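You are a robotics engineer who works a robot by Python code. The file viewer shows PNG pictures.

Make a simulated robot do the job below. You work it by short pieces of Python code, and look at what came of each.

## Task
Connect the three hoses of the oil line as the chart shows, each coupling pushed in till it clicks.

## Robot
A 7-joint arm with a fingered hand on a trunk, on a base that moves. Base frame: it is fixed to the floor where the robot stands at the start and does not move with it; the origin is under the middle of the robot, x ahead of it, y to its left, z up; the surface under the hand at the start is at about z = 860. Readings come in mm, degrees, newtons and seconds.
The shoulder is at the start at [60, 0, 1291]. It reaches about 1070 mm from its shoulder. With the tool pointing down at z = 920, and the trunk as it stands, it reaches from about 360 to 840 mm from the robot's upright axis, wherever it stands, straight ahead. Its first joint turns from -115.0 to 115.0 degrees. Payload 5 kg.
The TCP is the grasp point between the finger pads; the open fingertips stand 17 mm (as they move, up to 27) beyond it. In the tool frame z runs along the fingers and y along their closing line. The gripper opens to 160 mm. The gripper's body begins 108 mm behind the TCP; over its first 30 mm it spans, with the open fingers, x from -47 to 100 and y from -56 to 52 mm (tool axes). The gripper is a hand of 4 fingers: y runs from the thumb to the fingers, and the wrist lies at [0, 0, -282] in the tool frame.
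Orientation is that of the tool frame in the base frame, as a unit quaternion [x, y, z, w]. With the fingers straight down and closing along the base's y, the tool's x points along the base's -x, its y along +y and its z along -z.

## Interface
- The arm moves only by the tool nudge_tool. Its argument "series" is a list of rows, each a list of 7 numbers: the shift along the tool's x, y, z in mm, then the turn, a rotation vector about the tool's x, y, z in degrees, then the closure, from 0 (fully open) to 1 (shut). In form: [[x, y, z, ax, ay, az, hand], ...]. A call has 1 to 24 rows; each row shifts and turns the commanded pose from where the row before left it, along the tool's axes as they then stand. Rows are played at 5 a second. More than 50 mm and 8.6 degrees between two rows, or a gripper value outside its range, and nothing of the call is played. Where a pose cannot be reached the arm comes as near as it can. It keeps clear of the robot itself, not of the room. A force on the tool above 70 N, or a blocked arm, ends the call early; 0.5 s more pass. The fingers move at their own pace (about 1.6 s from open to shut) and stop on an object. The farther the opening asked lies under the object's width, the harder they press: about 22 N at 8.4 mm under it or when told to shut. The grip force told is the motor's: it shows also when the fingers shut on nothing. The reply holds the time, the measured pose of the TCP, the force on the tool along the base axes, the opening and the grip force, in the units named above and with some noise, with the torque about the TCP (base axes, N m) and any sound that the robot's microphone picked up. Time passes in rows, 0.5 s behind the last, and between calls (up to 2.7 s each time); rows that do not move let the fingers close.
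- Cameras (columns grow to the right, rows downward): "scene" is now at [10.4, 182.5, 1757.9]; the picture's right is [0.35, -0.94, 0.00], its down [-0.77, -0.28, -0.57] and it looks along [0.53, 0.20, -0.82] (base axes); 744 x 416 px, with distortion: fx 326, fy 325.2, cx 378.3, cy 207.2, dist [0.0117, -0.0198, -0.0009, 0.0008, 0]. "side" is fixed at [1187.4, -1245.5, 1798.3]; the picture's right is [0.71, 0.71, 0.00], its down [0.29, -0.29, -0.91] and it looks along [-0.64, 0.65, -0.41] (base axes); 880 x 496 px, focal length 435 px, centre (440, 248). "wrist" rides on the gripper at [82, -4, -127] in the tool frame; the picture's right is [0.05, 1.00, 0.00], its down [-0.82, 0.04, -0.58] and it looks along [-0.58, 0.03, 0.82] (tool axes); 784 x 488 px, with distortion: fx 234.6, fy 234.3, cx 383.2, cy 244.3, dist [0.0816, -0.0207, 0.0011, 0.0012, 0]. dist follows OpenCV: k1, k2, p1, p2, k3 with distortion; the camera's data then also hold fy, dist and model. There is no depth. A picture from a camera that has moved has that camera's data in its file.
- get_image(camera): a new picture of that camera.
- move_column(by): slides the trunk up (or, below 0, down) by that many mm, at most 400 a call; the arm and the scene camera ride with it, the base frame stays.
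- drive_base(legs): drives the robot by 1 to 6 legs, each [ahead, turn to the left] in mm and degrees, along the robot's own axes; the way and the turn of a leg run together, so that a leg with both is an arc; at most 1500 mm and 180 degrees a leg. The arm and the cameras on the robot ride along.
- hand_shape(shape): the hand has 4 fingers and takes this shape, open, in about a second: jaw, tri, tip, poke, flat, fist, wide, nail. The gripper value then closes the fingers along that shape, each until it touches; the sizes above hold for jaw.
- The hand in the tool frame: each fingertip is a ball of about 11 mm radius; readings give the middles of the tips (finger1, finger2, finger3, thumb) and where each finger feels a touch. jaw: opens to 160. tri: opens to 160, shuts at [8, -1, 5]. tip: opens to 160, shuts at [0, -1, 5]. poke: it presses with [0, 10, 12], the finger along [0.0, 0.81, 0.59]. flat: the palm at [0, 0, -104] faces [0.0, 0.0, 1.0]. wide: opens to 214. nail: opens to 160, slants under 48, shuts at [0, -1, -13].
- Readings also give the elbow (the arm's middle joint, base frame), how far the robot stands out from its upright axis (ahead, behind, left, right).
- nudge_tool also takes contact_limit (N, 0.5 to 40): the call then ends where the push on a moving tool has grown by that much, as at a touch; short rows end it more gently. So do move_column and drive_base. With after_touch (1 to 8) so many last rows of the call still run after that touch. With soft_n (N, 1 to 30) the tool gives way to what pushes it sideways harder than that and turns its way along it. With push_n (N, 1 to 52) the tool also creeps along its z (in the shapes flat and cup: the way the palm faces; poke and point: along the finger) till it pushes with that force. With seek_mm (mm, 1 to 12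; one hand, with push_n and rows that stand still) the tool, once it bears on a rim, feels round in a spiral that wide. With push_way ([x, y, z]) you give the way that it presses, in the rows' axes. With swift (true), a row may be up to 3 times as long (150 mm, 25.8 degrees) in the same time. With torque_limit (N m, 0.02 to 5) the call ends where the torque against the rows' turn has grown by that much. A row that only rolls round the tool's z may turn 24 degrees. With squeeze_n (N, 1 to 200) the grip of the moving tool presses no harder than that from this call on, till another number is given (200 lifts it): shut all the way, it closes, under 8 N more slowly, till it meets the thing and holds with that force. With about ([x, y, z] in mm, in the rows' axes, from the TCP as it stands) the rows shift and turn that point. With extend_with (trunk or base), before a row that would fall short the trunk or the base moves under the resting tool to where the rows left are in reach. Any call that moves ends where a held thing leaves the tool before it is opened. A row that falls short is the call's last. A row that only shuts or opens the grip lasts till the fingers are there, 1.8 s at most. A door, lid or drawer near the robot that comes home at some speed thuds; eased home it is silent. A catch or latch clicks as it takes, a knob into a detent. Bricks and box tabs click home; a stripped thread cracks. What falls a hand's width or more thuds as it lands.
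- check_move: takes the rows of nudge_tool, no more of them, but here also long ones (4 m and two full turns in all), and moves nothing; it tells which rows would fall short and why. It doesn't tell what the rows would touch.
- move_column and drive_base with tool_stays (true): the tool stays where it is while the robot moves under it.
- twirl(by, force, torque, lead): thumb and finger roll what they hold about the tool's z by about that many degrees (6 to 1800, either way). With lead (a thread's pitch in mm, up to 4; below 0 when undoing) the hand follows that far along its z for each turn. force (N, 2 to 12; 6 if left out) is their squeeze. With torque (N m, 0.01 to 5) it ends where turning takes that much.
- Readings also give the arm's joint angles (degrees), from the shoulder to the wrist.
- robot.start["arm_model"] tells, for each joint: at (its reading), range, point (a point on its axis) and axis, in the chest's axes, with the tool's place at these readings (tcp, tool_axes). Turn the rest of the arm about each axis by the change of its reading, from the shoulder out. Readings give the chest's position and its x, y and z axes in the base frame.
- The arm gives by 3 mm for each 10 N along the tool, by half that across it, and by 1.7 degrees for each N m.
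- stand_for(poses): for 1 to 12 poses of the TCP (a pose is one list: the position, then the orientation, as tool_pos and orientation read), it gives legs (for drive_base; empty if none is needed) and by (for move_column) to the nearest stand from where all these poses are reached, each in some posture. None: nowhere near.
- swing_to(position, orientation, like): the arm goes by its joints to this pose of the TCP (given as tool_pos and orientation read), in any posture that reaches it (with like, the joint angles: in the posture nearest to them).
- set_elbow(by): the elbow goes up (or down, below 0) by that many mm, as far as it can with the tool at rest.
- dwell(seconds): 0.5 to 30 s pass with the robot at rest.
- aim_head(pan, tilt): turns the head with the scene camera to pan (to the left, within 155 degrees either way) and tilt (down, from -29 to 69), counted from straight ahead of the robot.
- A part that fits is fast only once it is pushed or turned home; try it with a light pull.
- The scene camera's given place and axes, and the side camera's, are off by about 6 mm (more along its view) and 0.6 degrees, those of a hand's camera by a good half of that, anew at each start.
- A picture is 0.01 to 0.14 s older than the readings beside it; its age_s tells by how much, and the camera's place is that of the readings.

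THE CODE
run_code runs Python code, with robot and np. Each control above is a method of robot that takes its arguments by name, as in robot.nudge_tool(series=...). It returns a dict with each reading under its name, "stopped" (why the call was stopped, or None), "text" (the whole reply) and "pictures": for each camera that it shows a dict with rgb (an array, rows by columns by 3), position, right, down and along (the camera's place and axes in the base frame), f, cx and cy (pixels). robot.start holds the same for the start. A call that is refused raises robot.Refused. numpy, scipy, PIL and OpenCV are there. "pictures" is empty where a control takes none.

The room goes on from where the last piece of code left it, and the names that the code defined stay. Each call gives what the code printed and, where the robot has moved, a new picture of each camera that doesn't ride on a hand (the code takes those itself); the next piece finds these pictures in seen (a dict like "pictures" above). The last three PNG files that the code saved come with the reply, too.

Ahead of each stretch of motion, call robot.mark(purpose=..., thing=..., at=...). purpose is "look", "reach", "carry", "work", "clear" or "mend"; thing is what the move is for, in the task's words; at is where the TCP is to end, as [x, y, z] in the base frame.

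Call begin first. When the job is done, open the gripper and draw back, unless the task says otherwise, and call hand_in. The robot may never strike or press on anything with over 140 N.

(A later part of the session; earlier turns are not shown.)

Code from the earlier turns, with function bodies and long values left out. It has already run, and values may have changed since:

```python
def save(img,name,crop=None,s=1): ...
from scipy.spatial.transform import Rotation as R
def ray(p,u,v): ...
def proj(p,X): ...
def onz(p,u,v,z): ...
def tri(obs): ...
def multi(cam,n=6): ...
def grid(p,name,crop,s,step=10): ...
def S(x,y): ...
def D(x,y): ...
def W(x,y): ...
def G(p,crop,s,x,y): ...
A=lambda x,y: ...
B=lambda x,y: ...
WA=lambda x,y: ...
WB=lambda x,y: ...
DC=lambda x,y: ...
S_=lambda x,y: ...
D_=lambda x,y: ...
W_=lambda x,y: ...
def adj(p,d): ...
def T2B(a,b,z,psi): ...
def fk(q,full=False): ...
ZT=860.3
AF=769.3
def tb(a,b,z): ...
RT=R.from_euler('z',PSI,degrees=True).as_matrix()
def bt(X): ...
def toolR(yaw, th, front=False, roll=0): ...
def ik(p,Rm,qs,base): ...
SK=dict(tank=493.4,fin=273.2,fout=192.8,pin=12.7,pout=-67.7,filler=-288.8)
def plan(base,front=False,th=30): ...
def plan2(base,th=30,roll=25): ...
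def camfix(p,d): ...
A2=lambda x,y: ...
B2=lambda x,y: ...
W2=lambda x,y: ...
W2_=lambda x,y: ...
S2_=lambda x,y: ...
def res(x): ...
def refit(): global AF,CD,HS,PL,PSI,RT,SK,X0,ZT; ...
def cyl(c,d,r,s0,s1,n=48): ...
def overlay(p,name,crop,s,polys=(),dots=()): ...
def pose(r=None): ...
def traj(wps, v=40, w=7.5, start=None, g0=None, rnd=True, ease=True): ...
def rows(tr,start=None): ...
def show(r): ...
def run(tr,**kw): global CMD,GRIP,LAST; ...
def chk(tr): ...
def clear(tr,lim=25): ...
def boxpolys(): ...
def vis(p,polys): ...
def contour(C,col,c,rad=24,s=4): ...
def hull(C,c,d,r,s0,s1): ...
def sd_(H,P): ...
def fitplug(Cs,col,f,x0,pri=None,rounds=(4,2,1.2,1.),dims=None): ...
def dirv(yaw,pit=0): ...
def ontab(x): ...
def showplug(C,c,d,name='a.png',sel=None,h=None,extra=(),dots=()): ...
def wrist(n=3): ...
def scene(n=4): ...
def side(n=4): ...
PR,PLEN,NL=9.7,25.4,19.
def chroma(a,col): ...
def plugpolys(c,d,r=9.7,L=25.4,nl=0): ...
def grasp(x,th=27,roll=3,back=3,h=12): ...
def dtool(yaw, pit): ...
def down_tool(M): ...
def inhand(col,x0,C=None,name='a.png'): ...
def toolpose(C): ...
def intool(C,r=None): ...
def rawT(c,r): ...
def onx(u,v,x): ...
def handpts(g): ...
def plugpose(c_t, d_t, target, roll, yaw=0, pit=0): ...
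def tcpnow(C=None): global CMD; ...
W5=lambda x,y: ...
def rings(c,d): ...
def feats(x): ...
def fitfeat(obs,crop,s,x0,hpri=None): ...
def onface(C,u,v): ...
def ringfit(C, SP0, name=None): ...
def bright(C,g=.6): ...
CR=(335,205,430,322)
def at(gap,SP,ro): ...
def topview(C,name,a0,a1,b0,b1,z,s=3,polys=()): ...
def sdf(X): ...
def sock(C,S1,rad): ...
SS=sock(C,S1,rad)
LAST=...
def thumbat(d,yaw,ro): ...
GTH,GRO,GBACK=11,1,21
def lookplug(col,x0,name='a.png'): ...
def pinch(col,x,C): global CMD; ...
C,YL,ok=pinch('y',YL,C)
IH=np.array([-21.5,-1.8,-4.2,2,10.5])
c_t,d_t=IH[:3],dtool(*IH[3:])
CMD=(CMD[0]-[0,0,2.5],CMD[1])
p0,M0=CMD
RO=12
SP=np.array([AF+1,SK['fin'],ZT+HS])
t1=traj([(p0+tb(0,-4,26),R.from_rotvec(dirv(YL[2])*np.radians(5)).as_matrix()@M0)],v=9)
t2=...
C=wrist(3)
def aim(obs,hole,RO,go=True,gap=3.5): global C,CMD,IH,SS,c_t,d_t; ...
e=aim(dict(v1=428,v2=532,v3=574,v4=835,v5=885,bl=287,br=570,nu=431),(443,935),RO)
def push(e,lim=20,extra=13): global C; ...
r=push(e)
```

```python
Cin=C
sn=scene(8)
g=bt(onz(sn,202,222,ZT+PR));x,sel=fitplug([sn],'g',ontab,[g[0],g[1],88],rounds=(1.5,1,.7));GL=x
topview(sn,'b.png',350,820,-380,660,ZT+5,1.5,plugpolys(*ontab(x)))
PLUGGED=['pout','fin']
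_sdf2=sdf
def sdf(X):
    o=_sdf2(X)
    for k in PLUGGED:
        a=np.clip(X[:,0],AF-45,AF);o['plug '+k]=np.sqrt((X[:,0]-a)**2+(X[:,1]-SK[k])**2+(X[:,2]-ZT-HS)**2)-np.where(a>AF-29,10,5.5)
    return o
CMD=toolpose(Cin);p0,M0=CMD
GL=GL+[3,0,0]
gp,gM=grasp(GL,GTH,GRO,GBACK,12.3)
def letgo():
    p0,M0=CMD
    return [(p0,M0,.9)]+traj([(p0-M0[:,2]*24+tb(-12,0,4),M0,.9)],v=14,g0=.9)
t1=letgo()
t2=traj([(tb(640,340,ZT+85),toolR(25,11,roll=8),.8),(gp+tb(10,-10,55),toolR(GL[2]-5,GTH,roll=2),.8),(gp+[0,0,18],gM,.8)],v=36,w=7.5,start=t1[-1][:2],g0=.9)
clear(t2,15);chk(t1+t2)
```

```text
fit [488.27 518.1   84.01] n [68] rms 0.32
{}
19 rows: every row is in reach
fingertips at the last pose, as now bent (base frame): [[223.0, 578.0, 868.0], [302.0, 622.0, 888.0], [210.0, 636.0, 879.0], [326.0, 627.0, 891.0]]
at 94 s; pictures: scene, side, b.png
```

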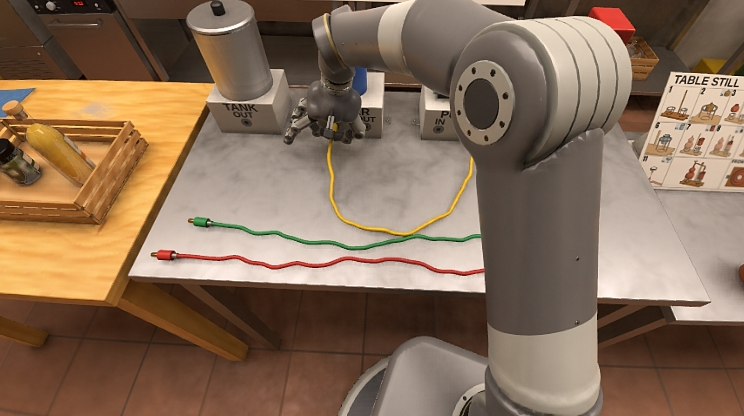

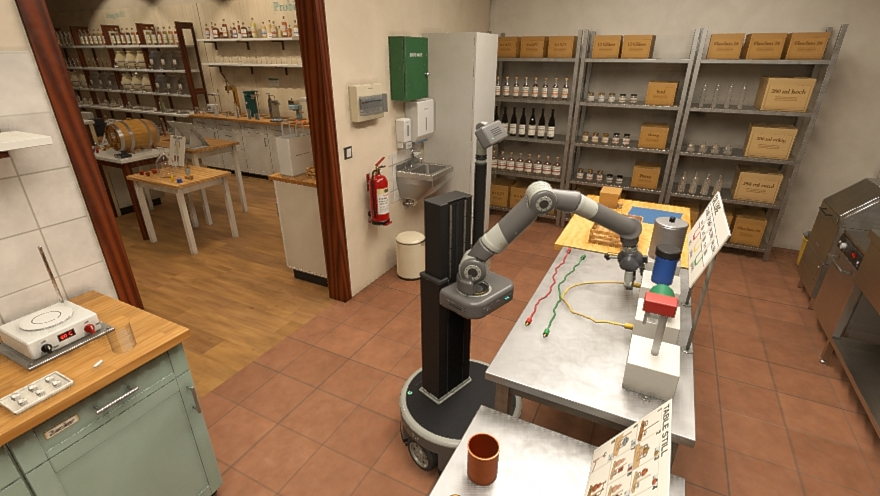

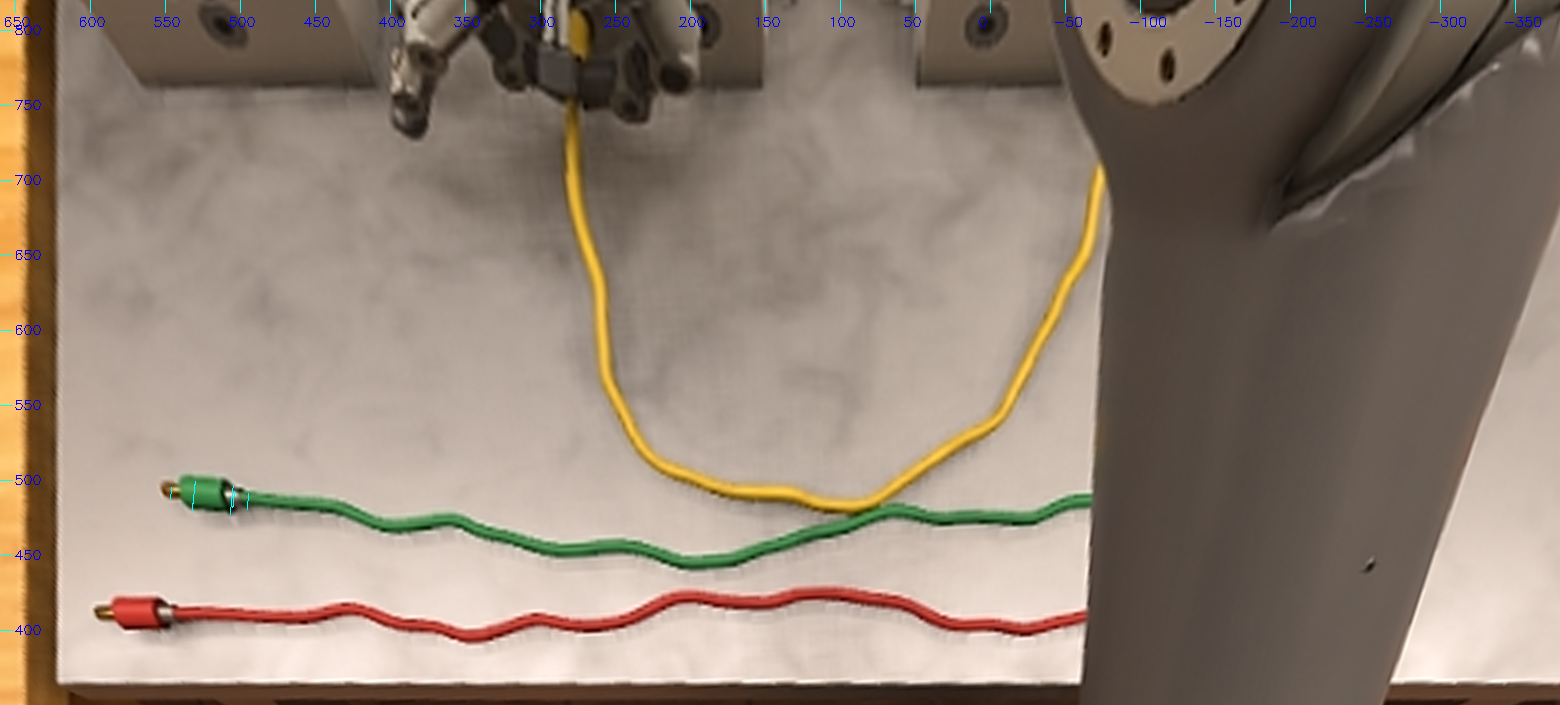

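```python
robot.mark(purpose='clear',thing='yellow coupling in FILTER IN',at=t1[-1][0].round(0).tolist())
r=run(t1)
C=wrist(1);grid(bright(C,.7),'b.png',(300,160,470,322),4,20)
if not r['stopped']:
    robot.mark(purpose='reach',thing='left coupling of the green hose',at=gp.round(0).tolist())
    r=run(t2)
    C,GL=lookplug('g',GL)
```

```text
t 96.4 stop: None | tcp(tab) [717.55 269.71 919.8 ] F(tab) [ 0.19 -0.06  0.1 ] w 16.5 grip 0.1 q [-31.9, 27.9, 17.2, 87.4, -19.7, 59.6, -72.1] 
  tips [[29.9, 123.5, -14.4], [0.1, 19.1, -12.1], [-30.4, 122.8, -12.0], [-0.6, -20.3, -14.0]] err [0.31 0.83 0.54] [ 0.35 -0.51  0.03]
  > joints allow a turn about the tool's z of: [340.0, -120.0]
t 99.7 stop: None | tcp(tab) [484.1  500.79 875.9 ] F(tab) [ 0.07 -0.44  0.2 ] w 31.4 grip 0.0 q [-47.7, 36.0, 37.3, 86.9, -36.8, 63.8, -121.9] 
  tips [[29.9, 123.5, -14.4], [-0.5, 25.9, -12.6], [-30.6, 122.7, -13.0], [0.1, -29.3, -14.3]] err [-3.83  0.9  -1.5 ] [ 0.1  -0.54  0.28]
  > joints allow a turn about the tool's z of: [340.0, -60.0]
fit [492.63 517.82  84.77] n [187] rms 0.82
tips [array([359.94, 481.28, 886.21]), array([460.07, 501.7 , 889.46]), array([366.7 , 540.56, 896.36]), array([514.92, 495.34, 890.58])]
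plug in tool [-15.71  -5.07  10.1 ] [-0.98  0.01  0.19] pose-cmd [-2.    1.17 -0.61]
at 100 s; pictures: scene, side, b.png, a.png
```

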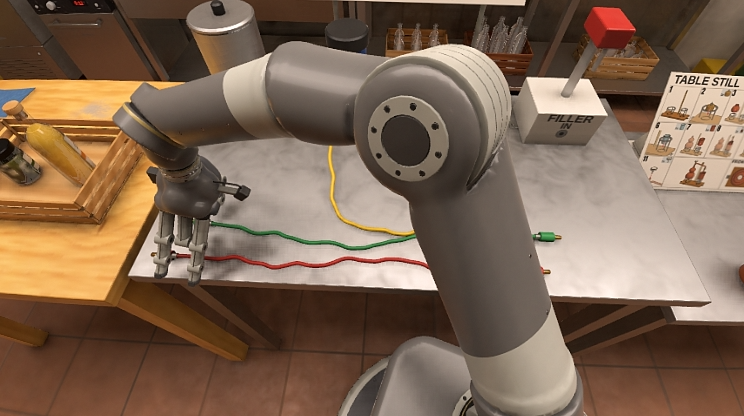

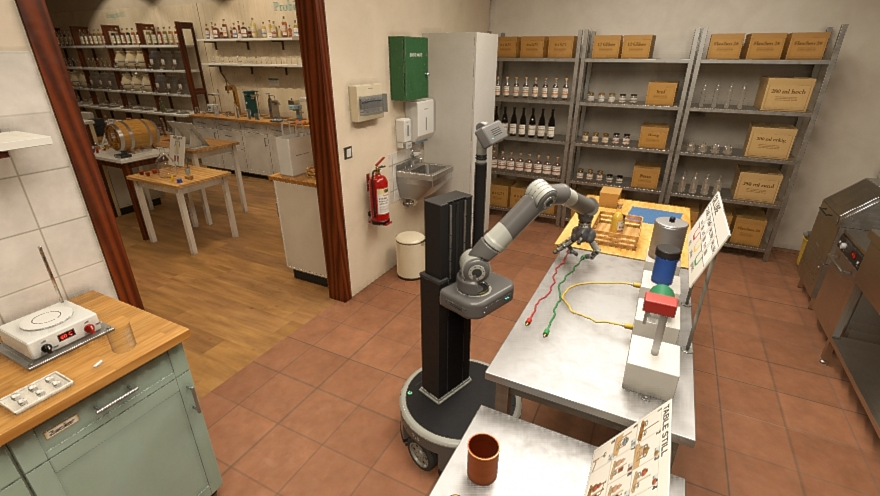

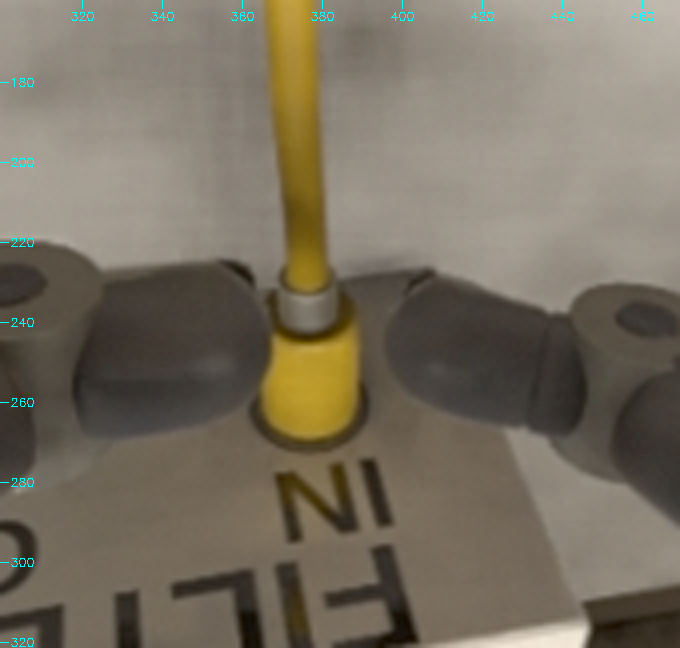

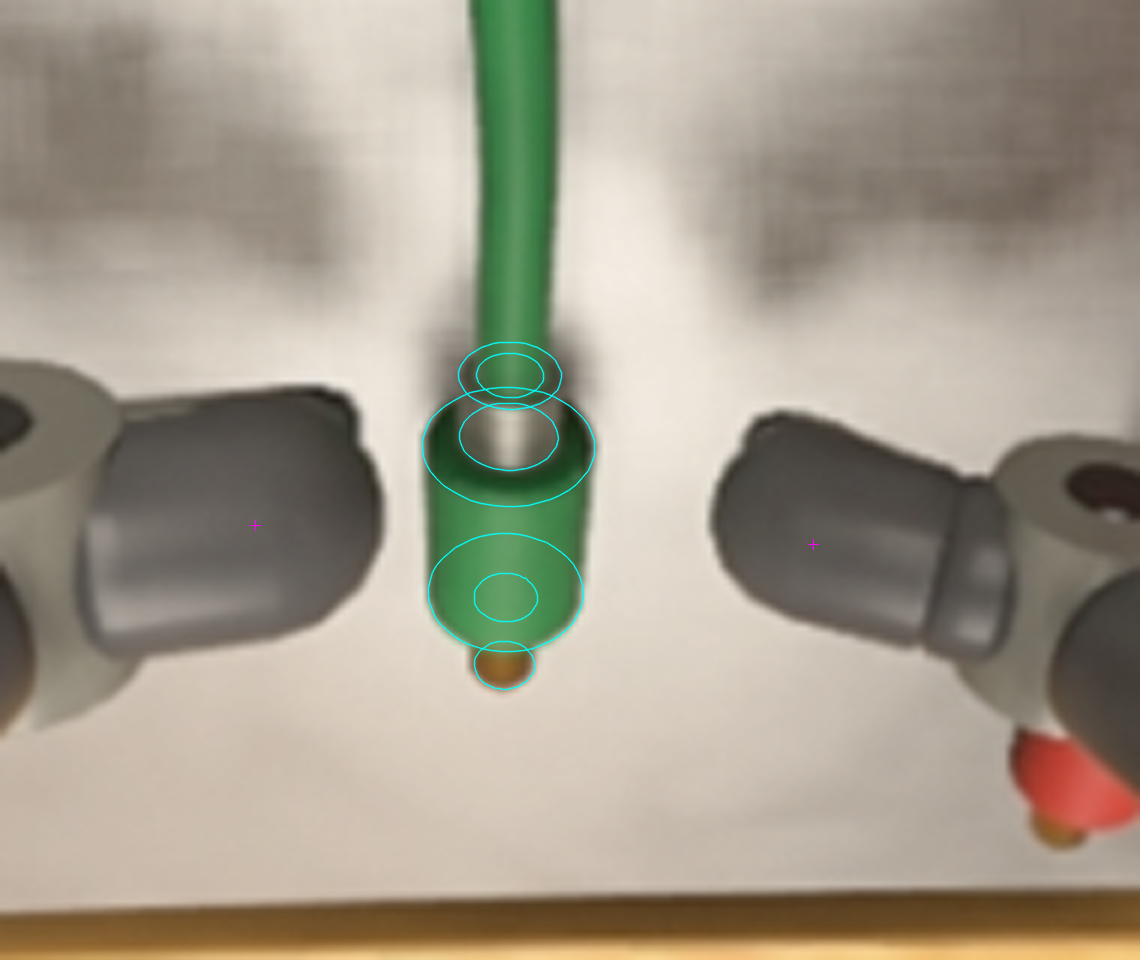

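```python
GL[2]-=.7
C,GL,ok=pinch('g',GL,C)
```

```text
t 101.6 stop: stopped in row 7: the force on the tool changed by as much as was asked; the commanded pose now lies on the row's line, as far along as the tool got | tcp(tab) [489.62 498.37 859.3 ] F(tab) [ 0.42 -0.98  2.5 ] w 32.2 grip 0.1 q [-47.1, 37.4, 37.1, 87.3, -36.7, 62.2, -121.8] 
  tips [[30.0, 124.9, -14.0], [0.0, 27.9, -12.1], [-30.6, 122.7, -13.0], [0.1, -29.3, -14.3]] err [ 0.31 -1.24  2.9 ] [-0.13  0.1   0.12]
  > touch: [-, -, -, [7.3, -20.4, -1.1]]
  > joints allow a turn about the tool's z of: [340.0, -60.0]
  > stopped in row 7: the force on the tool changed by as much as was asked; the commanded pose now lies on the row's line, as far along as the tool got
fit [492.19 518.62  84.28] n [196] rms 0.8
tips [array([363.64, 479.72, 870.73]), array([463.16, 499.77, 873.06]), array([371.91, 538.85, 881.38]), array([520.06, 493.58, 874.26])]
plug in tool [-20.7    0.84  -5.2 ] [-0.98 -0.    0.19] pose-cmd [1.34 0.97 1.43]
t 103.5 stop: None | tcp(tab) [489.02 498.14 859.3 ] F(tab) [-2.08 -1.22  4.9 ] w 3.2 grip 5.4 q [-47.1, 37.5, 37.2, 87.2, -36.6, 62.4, -122.0] 
  tips [[30.1, 121.7, -11.8], [0.7, 9.8, -11.5], [-30.1, 116.8, -8.0], [-0.3, -16.4, -13.5]] err [-0.6  -0.23  0.  ] [-0.11  0.23  0.02]
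  > mean force: [0.66, -0.05, 4.87]
  > touch: [[32.4, 118.6, -3.8], -, -, [-5.1, -9.7, -9.0]]
  > joints allow a turn about the tool's z of: [340.0, -60.0]
at 104 s; pictures: scene, side, b.png, a.png
```

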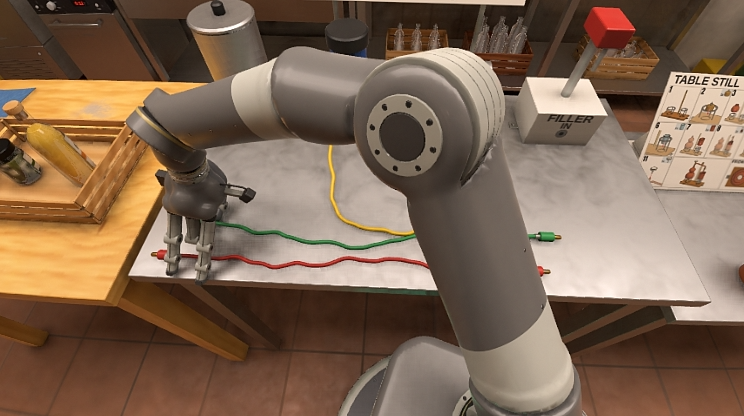

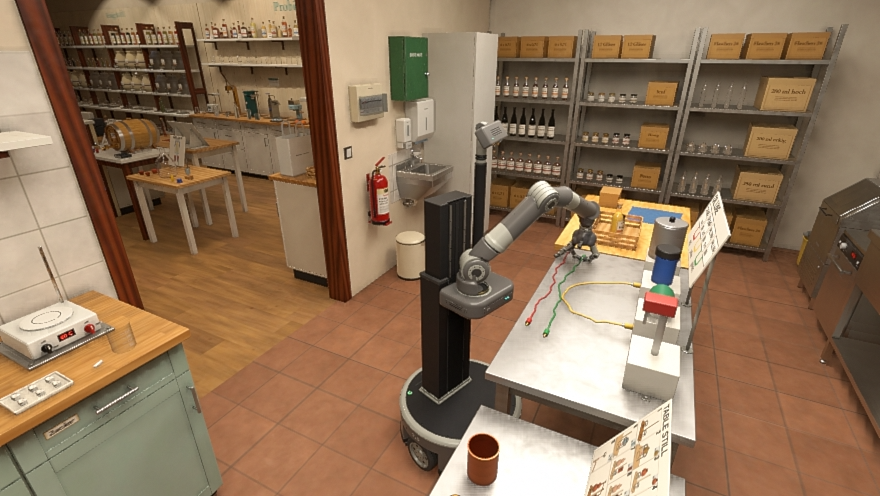

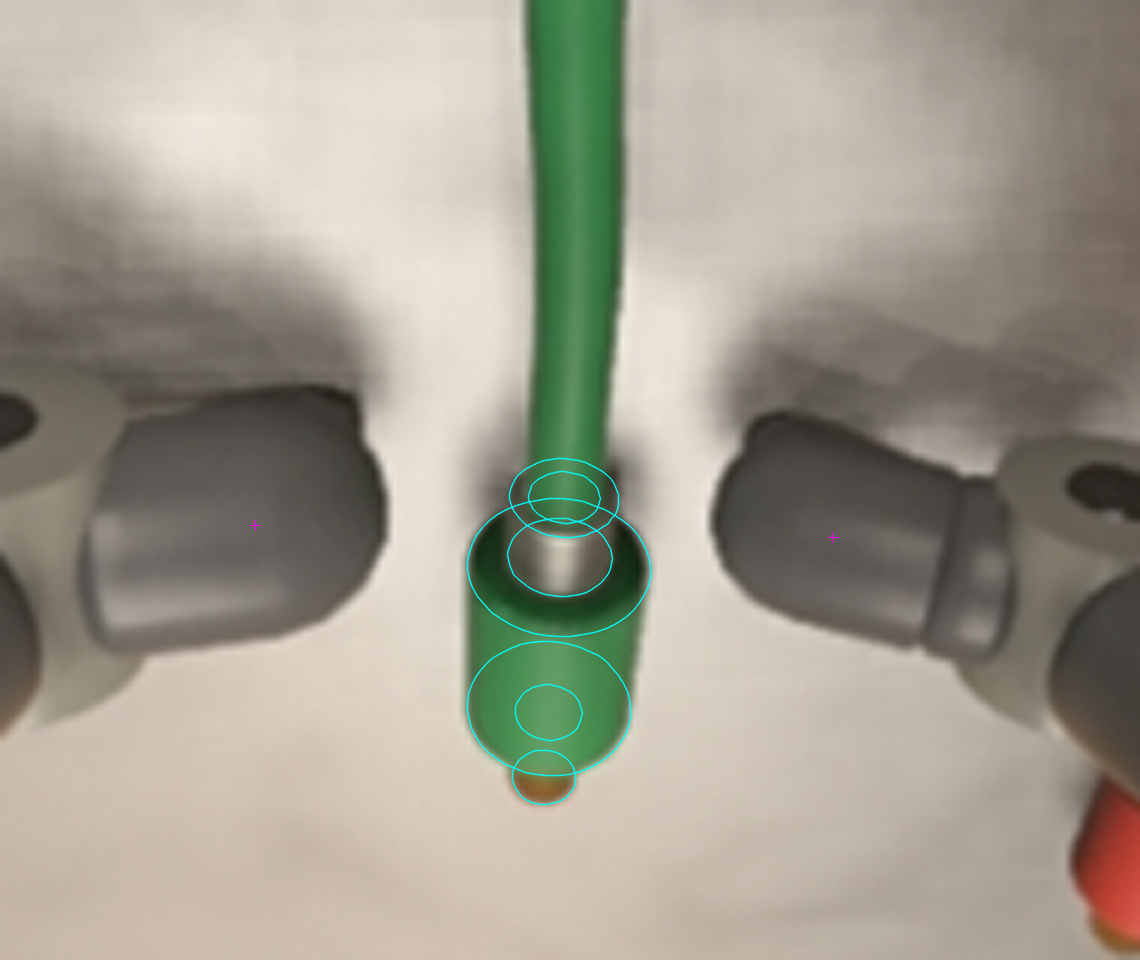

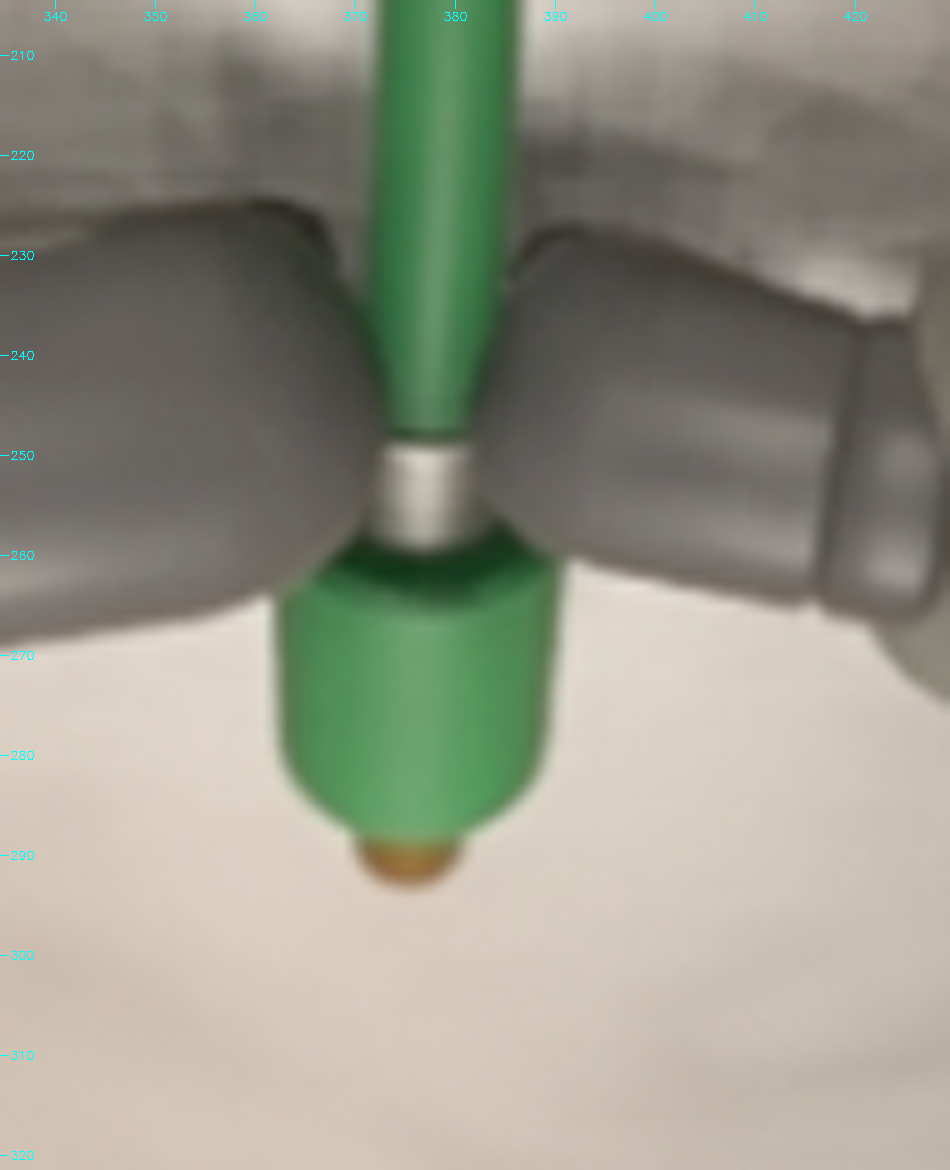

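```python
import inspect
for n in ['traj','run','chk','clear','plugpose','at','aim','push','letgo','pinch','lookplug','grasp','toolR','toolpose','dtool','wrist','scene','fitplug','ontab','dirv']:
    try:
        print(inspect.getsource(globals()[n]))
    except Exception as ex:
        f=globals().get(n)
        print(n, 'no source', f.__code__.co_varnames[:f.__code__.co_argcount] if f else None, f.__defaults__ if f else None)
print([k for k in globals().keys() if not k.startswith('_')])
print(CR, CMD)
C=wrist(3);grid(bright(C,.7),'a.png',CR,10,10)
from PIL import Image
Image.fromarray(C['rgb'].astype(np.uint8)).save('w.png')
```

```text
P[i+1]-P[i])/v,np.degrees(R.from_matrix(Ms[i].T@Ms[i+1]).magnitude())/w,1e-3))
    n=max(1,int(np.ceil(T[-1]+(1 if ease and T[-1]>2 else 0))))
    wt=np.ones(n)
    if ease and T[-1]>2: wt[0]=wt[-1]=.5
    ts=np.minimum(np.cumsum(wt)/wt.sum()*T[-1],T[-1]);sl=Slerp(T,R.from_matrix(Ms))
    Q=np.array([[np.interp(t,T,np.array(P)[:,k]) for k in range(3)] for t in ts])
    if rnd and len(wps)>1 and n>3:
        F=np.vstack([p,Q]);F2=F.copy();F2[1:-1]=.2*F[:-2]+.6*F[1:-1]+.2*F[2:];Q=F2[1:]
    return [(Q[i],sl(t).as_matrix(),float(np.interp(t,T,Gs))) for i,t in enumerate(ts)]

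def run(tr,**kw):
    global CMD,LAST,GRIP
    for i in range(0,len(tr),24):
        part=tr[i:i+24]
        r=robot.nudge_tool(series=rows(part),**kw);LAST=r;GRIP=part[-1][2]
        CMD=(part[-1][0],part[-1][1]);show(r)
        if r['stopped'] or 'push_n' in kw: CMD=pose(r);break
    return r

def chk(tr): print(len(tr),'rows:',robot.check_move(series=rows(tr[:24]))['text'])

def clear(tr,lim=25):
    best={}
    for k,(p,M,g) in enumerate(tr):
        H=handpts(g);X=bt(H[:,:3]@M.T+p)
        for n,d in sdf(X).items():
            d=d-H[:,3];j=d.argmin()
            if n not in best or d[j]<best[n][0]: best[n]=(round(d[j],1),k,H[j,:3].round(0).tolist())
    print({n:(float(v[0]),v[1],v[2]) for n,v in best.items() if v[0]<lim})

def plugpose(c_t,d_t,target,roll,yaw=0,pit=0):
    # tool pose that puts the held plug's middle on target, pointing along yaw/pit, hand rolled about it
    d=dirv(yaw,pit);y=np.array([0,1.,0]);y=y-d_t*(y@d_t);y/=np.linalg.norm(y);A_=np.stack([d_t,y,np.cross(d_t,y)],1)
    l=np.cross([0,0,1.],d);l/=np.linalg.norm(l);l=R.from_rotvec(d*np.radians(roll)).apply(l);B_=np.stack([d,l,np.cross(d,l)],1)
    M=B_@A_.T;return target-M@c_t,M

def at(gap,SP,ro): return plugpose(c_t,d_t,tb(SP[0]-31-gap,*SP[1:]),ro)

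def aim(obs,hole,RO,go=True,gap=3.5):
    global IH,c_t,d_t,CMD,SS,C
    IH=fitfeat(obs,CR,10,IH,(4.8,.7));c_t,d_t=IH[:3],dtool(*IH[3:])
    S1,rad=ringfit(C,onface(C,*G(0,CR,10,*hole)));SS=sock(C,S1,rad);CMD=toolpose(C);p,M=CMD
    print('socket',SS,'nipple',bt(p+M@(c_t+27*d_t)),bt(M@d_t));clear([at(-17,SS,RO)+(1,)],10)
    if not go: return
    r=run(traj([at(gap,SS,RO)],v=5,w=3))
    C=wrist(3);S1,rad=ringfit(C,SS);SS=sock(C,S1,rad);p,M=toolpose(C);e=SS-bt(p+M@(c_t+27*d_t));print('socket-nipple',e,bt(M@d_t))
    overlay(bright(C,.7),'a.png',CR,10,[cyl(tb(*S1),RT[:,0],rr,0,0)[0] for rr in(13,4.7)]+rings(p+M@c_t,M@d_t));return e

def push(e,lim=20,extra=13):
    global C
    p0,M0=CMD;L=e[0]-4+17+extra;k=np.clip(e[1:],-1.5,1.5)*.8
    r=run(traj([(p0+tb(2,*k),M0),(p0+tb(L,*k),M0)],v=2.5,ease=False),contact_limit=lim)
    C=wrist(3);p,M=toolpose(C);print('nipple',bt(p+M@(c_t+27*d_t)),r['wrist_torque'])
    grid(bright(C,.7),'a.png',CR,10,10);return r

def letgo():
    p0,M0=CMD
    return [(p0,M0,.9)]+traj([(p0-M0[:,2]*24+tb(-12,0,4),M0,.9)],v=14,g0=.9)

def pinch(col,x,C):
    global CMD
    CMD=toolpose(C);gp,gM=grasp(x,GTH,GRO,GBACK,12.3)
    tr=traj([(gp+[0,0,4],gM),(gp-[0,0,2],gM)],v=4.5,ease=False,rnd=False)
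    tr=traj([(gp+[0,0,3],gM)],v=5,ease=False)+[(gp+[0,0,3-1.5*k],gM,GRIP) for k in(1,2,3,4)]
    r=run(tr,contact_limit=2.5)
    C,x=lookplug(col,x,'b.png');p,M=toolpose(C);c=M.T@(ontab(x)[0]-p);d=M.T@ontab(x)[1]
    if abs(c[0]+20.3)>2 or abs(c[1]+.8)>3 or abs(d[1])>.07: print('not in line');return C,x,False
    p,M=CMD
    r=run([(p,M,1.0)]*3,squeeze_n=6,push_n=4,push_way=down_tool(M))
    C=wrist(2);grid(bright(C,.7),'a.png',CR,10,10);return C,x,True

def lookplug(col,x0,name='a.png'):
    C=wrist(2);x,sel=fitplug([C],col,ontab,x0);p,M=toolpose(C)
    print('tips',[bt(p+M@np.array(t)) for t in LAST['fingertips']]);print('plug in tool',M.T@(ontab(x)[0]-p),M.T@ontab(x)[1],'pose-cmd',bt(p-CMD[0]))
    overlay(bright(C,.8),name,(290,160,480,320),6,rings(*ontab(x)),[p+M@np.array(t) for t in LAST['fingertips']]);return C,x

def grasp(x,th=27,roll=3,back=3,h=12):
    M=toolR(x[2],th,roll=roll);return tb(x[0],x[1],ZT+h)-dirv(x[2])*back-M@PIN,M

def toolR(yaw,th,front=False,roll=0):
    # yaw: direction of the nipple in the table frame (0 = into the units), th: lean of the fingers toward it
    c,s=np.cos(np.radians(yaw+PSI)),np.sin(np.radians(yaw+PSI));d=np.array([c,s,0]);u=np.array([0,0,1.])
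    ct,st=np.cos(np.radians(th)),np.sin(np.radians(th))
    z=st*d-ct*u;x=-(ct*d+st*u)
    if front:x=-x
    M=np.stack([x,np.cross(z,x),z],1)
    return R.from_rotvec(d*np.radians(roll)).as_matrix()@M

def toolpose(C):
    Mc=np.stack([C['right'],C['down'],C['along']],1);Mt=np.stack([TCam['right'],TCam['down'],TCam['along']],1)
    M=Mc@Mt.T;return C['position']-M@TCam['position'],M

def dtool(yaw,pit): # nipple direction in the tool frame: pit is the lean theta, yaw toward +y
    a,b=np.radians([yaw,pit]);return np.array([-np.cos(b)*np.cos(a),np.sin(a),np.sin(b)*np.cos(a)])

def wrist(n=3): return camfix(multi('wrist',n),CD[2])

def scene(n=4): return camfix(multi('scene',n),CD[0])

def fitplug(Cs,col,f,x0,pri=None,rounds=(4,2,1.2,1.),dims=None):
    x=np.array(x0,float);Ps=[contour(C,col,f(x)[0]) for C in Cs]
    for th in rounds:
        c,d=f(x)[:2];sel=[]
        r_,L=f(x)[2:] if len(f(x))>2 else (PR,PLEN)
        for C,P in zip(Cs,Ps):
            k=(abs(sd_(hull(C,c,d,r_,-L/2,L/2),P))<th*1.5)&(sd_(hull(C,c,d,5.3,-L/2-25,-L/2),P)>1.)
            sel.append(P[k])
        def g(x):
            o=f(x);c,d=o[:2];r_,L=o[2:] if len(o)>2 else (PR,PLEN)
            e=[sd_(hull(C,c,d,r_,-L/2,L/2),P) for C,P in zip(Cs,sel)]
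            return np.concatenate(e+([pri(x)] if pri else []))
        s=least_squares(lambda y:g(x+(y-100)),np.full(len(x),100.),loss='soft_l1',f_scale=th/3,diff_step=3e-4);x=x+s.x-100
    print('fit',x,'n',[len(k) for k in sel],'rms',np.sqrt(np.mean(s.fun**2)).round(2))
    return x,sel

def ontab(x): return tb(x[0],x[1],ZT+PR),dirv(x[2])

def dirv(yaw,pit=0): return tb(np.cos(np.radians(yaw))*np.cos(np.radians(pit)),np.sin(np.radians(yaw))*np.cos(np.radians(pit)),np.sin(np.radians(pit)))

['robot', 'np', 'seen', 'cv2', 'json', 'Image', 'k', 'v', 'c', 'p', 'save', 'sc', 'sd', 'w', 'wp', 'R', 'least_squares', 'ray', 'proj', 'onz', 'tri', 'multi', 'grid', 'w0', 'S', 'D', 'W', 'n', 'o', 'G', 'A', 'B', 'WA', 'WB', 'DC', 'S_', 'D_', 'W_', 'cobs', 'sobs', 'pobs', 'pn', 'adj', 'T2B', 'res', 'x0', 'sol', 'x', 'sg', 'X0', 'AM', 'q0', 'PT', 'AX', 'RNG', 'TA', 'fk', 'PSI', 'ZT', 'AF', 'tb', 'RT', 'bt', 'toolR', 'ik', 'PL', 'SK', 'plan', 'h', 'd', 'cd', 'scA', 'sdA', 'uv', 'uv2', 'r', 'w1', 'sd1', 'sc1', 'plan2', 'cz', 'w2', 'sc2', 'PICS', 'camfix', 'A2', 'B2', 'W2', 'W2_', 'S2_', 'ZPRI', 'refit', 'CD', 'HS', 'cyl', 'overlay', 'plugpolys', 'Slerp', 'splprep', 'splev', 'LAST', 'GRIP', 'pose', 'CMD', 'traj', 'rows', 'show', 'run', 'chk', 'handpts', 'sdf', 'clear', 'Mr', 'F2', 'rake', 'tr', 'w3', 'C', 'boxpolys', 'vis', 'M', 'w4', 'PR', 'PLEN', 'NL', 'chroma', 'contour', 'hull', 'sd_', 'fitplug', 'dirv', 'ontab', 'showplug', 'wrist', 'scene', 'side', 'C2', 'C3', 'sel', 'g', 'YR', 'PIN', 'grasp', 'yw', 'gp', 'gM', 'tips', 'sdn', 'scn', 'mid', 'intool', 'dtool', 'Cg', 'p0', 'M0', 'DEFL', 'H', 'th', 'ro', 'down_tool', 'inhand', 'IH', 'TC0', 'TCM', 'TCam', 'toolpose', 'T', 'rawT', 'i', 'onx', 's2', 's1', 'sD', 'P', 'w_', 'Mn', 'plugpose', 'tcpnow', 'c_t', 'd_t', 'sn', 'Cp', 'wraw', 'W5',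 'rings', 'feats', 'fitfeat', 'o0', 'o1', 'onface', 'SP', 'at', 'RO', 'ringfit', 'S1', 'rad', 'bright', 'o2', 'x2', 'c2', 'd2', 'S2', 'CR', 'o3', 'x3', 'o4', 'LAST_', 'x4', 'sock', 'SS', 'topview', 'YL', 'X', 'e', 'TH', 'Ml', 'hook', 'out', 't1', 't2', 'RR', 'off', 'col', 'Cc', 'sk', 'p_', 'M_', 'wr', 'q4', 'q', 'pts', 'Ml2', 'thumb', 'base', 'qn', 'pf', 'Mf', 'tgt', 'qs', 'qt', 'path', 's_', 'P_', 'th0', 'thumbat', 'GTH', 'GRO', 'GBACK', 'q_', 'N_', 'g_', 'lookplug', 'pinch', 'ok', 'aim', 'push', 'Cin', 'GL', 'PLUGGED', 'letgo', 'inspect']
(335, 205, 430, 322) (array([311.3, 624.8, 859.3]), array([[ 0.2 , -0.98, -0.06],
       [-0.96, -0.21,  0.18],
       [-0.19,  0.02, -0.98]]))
at 104 s; pictures: a.png, w.png
```

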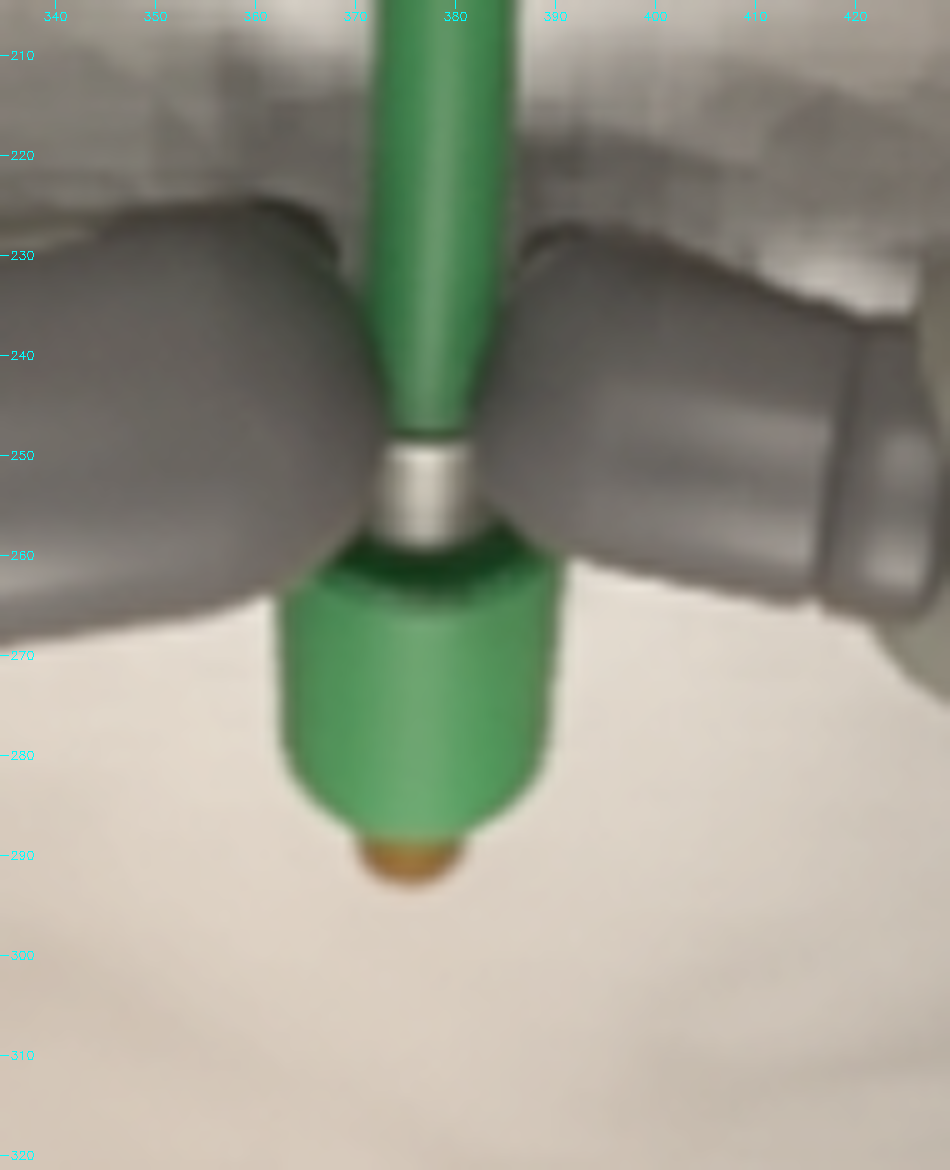

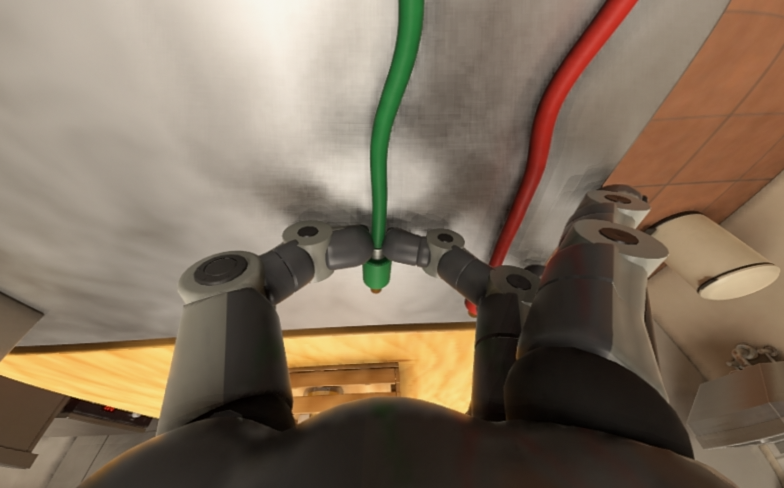

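```python
sn=scene(6);topview(sn,'b.png',350,820,-380,660,ZT+5,1.5)
Image.fromarray(np.clip(sn['rgb'],0,255).astype(np.uint8)).resize((1488,832),Image.LANCZOS).save('s.png')
sdn=side(3);Image.fromarray(np.clip(sdn['rgb'],0,255).astype(np.uint8)).resize((1760,992),Image.LANCZOS).save('d.png')
print(LAST['text'])
```

```text
t: 103.5
tool_pos: [311.3, 624.8, 859.3]
orientation: [0.774, -0.626, -0.081, -0.05]
contact_force: [-1.6, -1.8, 4.9]
mean force: [0.66, -0.05, 4.87]
wrist_torque: [-0.29, 0.51, 0.02]
width: 3.2
grip_force: 5.4
shape: nail
fingertips: [[30.1, 121.7, -11.8], [0.7, 9.8, -11.5], [-30.1, 116.8, -8.0], [-0.3, -16.4, -13.5]]
touch: [[32.4, 118.6, -3.8], -, -, [-5.1, -9.7, -9.0]]
joint angles: [-47.1, 37.5, 37.2, 87.2, -36.6, 62.4, -122.0]
elbow: [308.8, 206.0, 1283.0]
joints allow a turn about the tool's z of: [340.0, -60.0]
trunk travel left (down, up): [-600.0, 390.0]
robot x, y, heading: [91.5, -0.2, 0.1]
stands out: [312.0, 302.0, 655.0, 345.0]
chest position: [87.9, 0.9, 990.8]
chest axes: [[1.0, -0.0015, 0.0001], [0.0015, 1.0, 0.0], [-0.0001, 0.0, 1.0]]
head pan, tilt: [20.2, 55.5]
at 104 s; pictures: b.png, s.png, d.png
```

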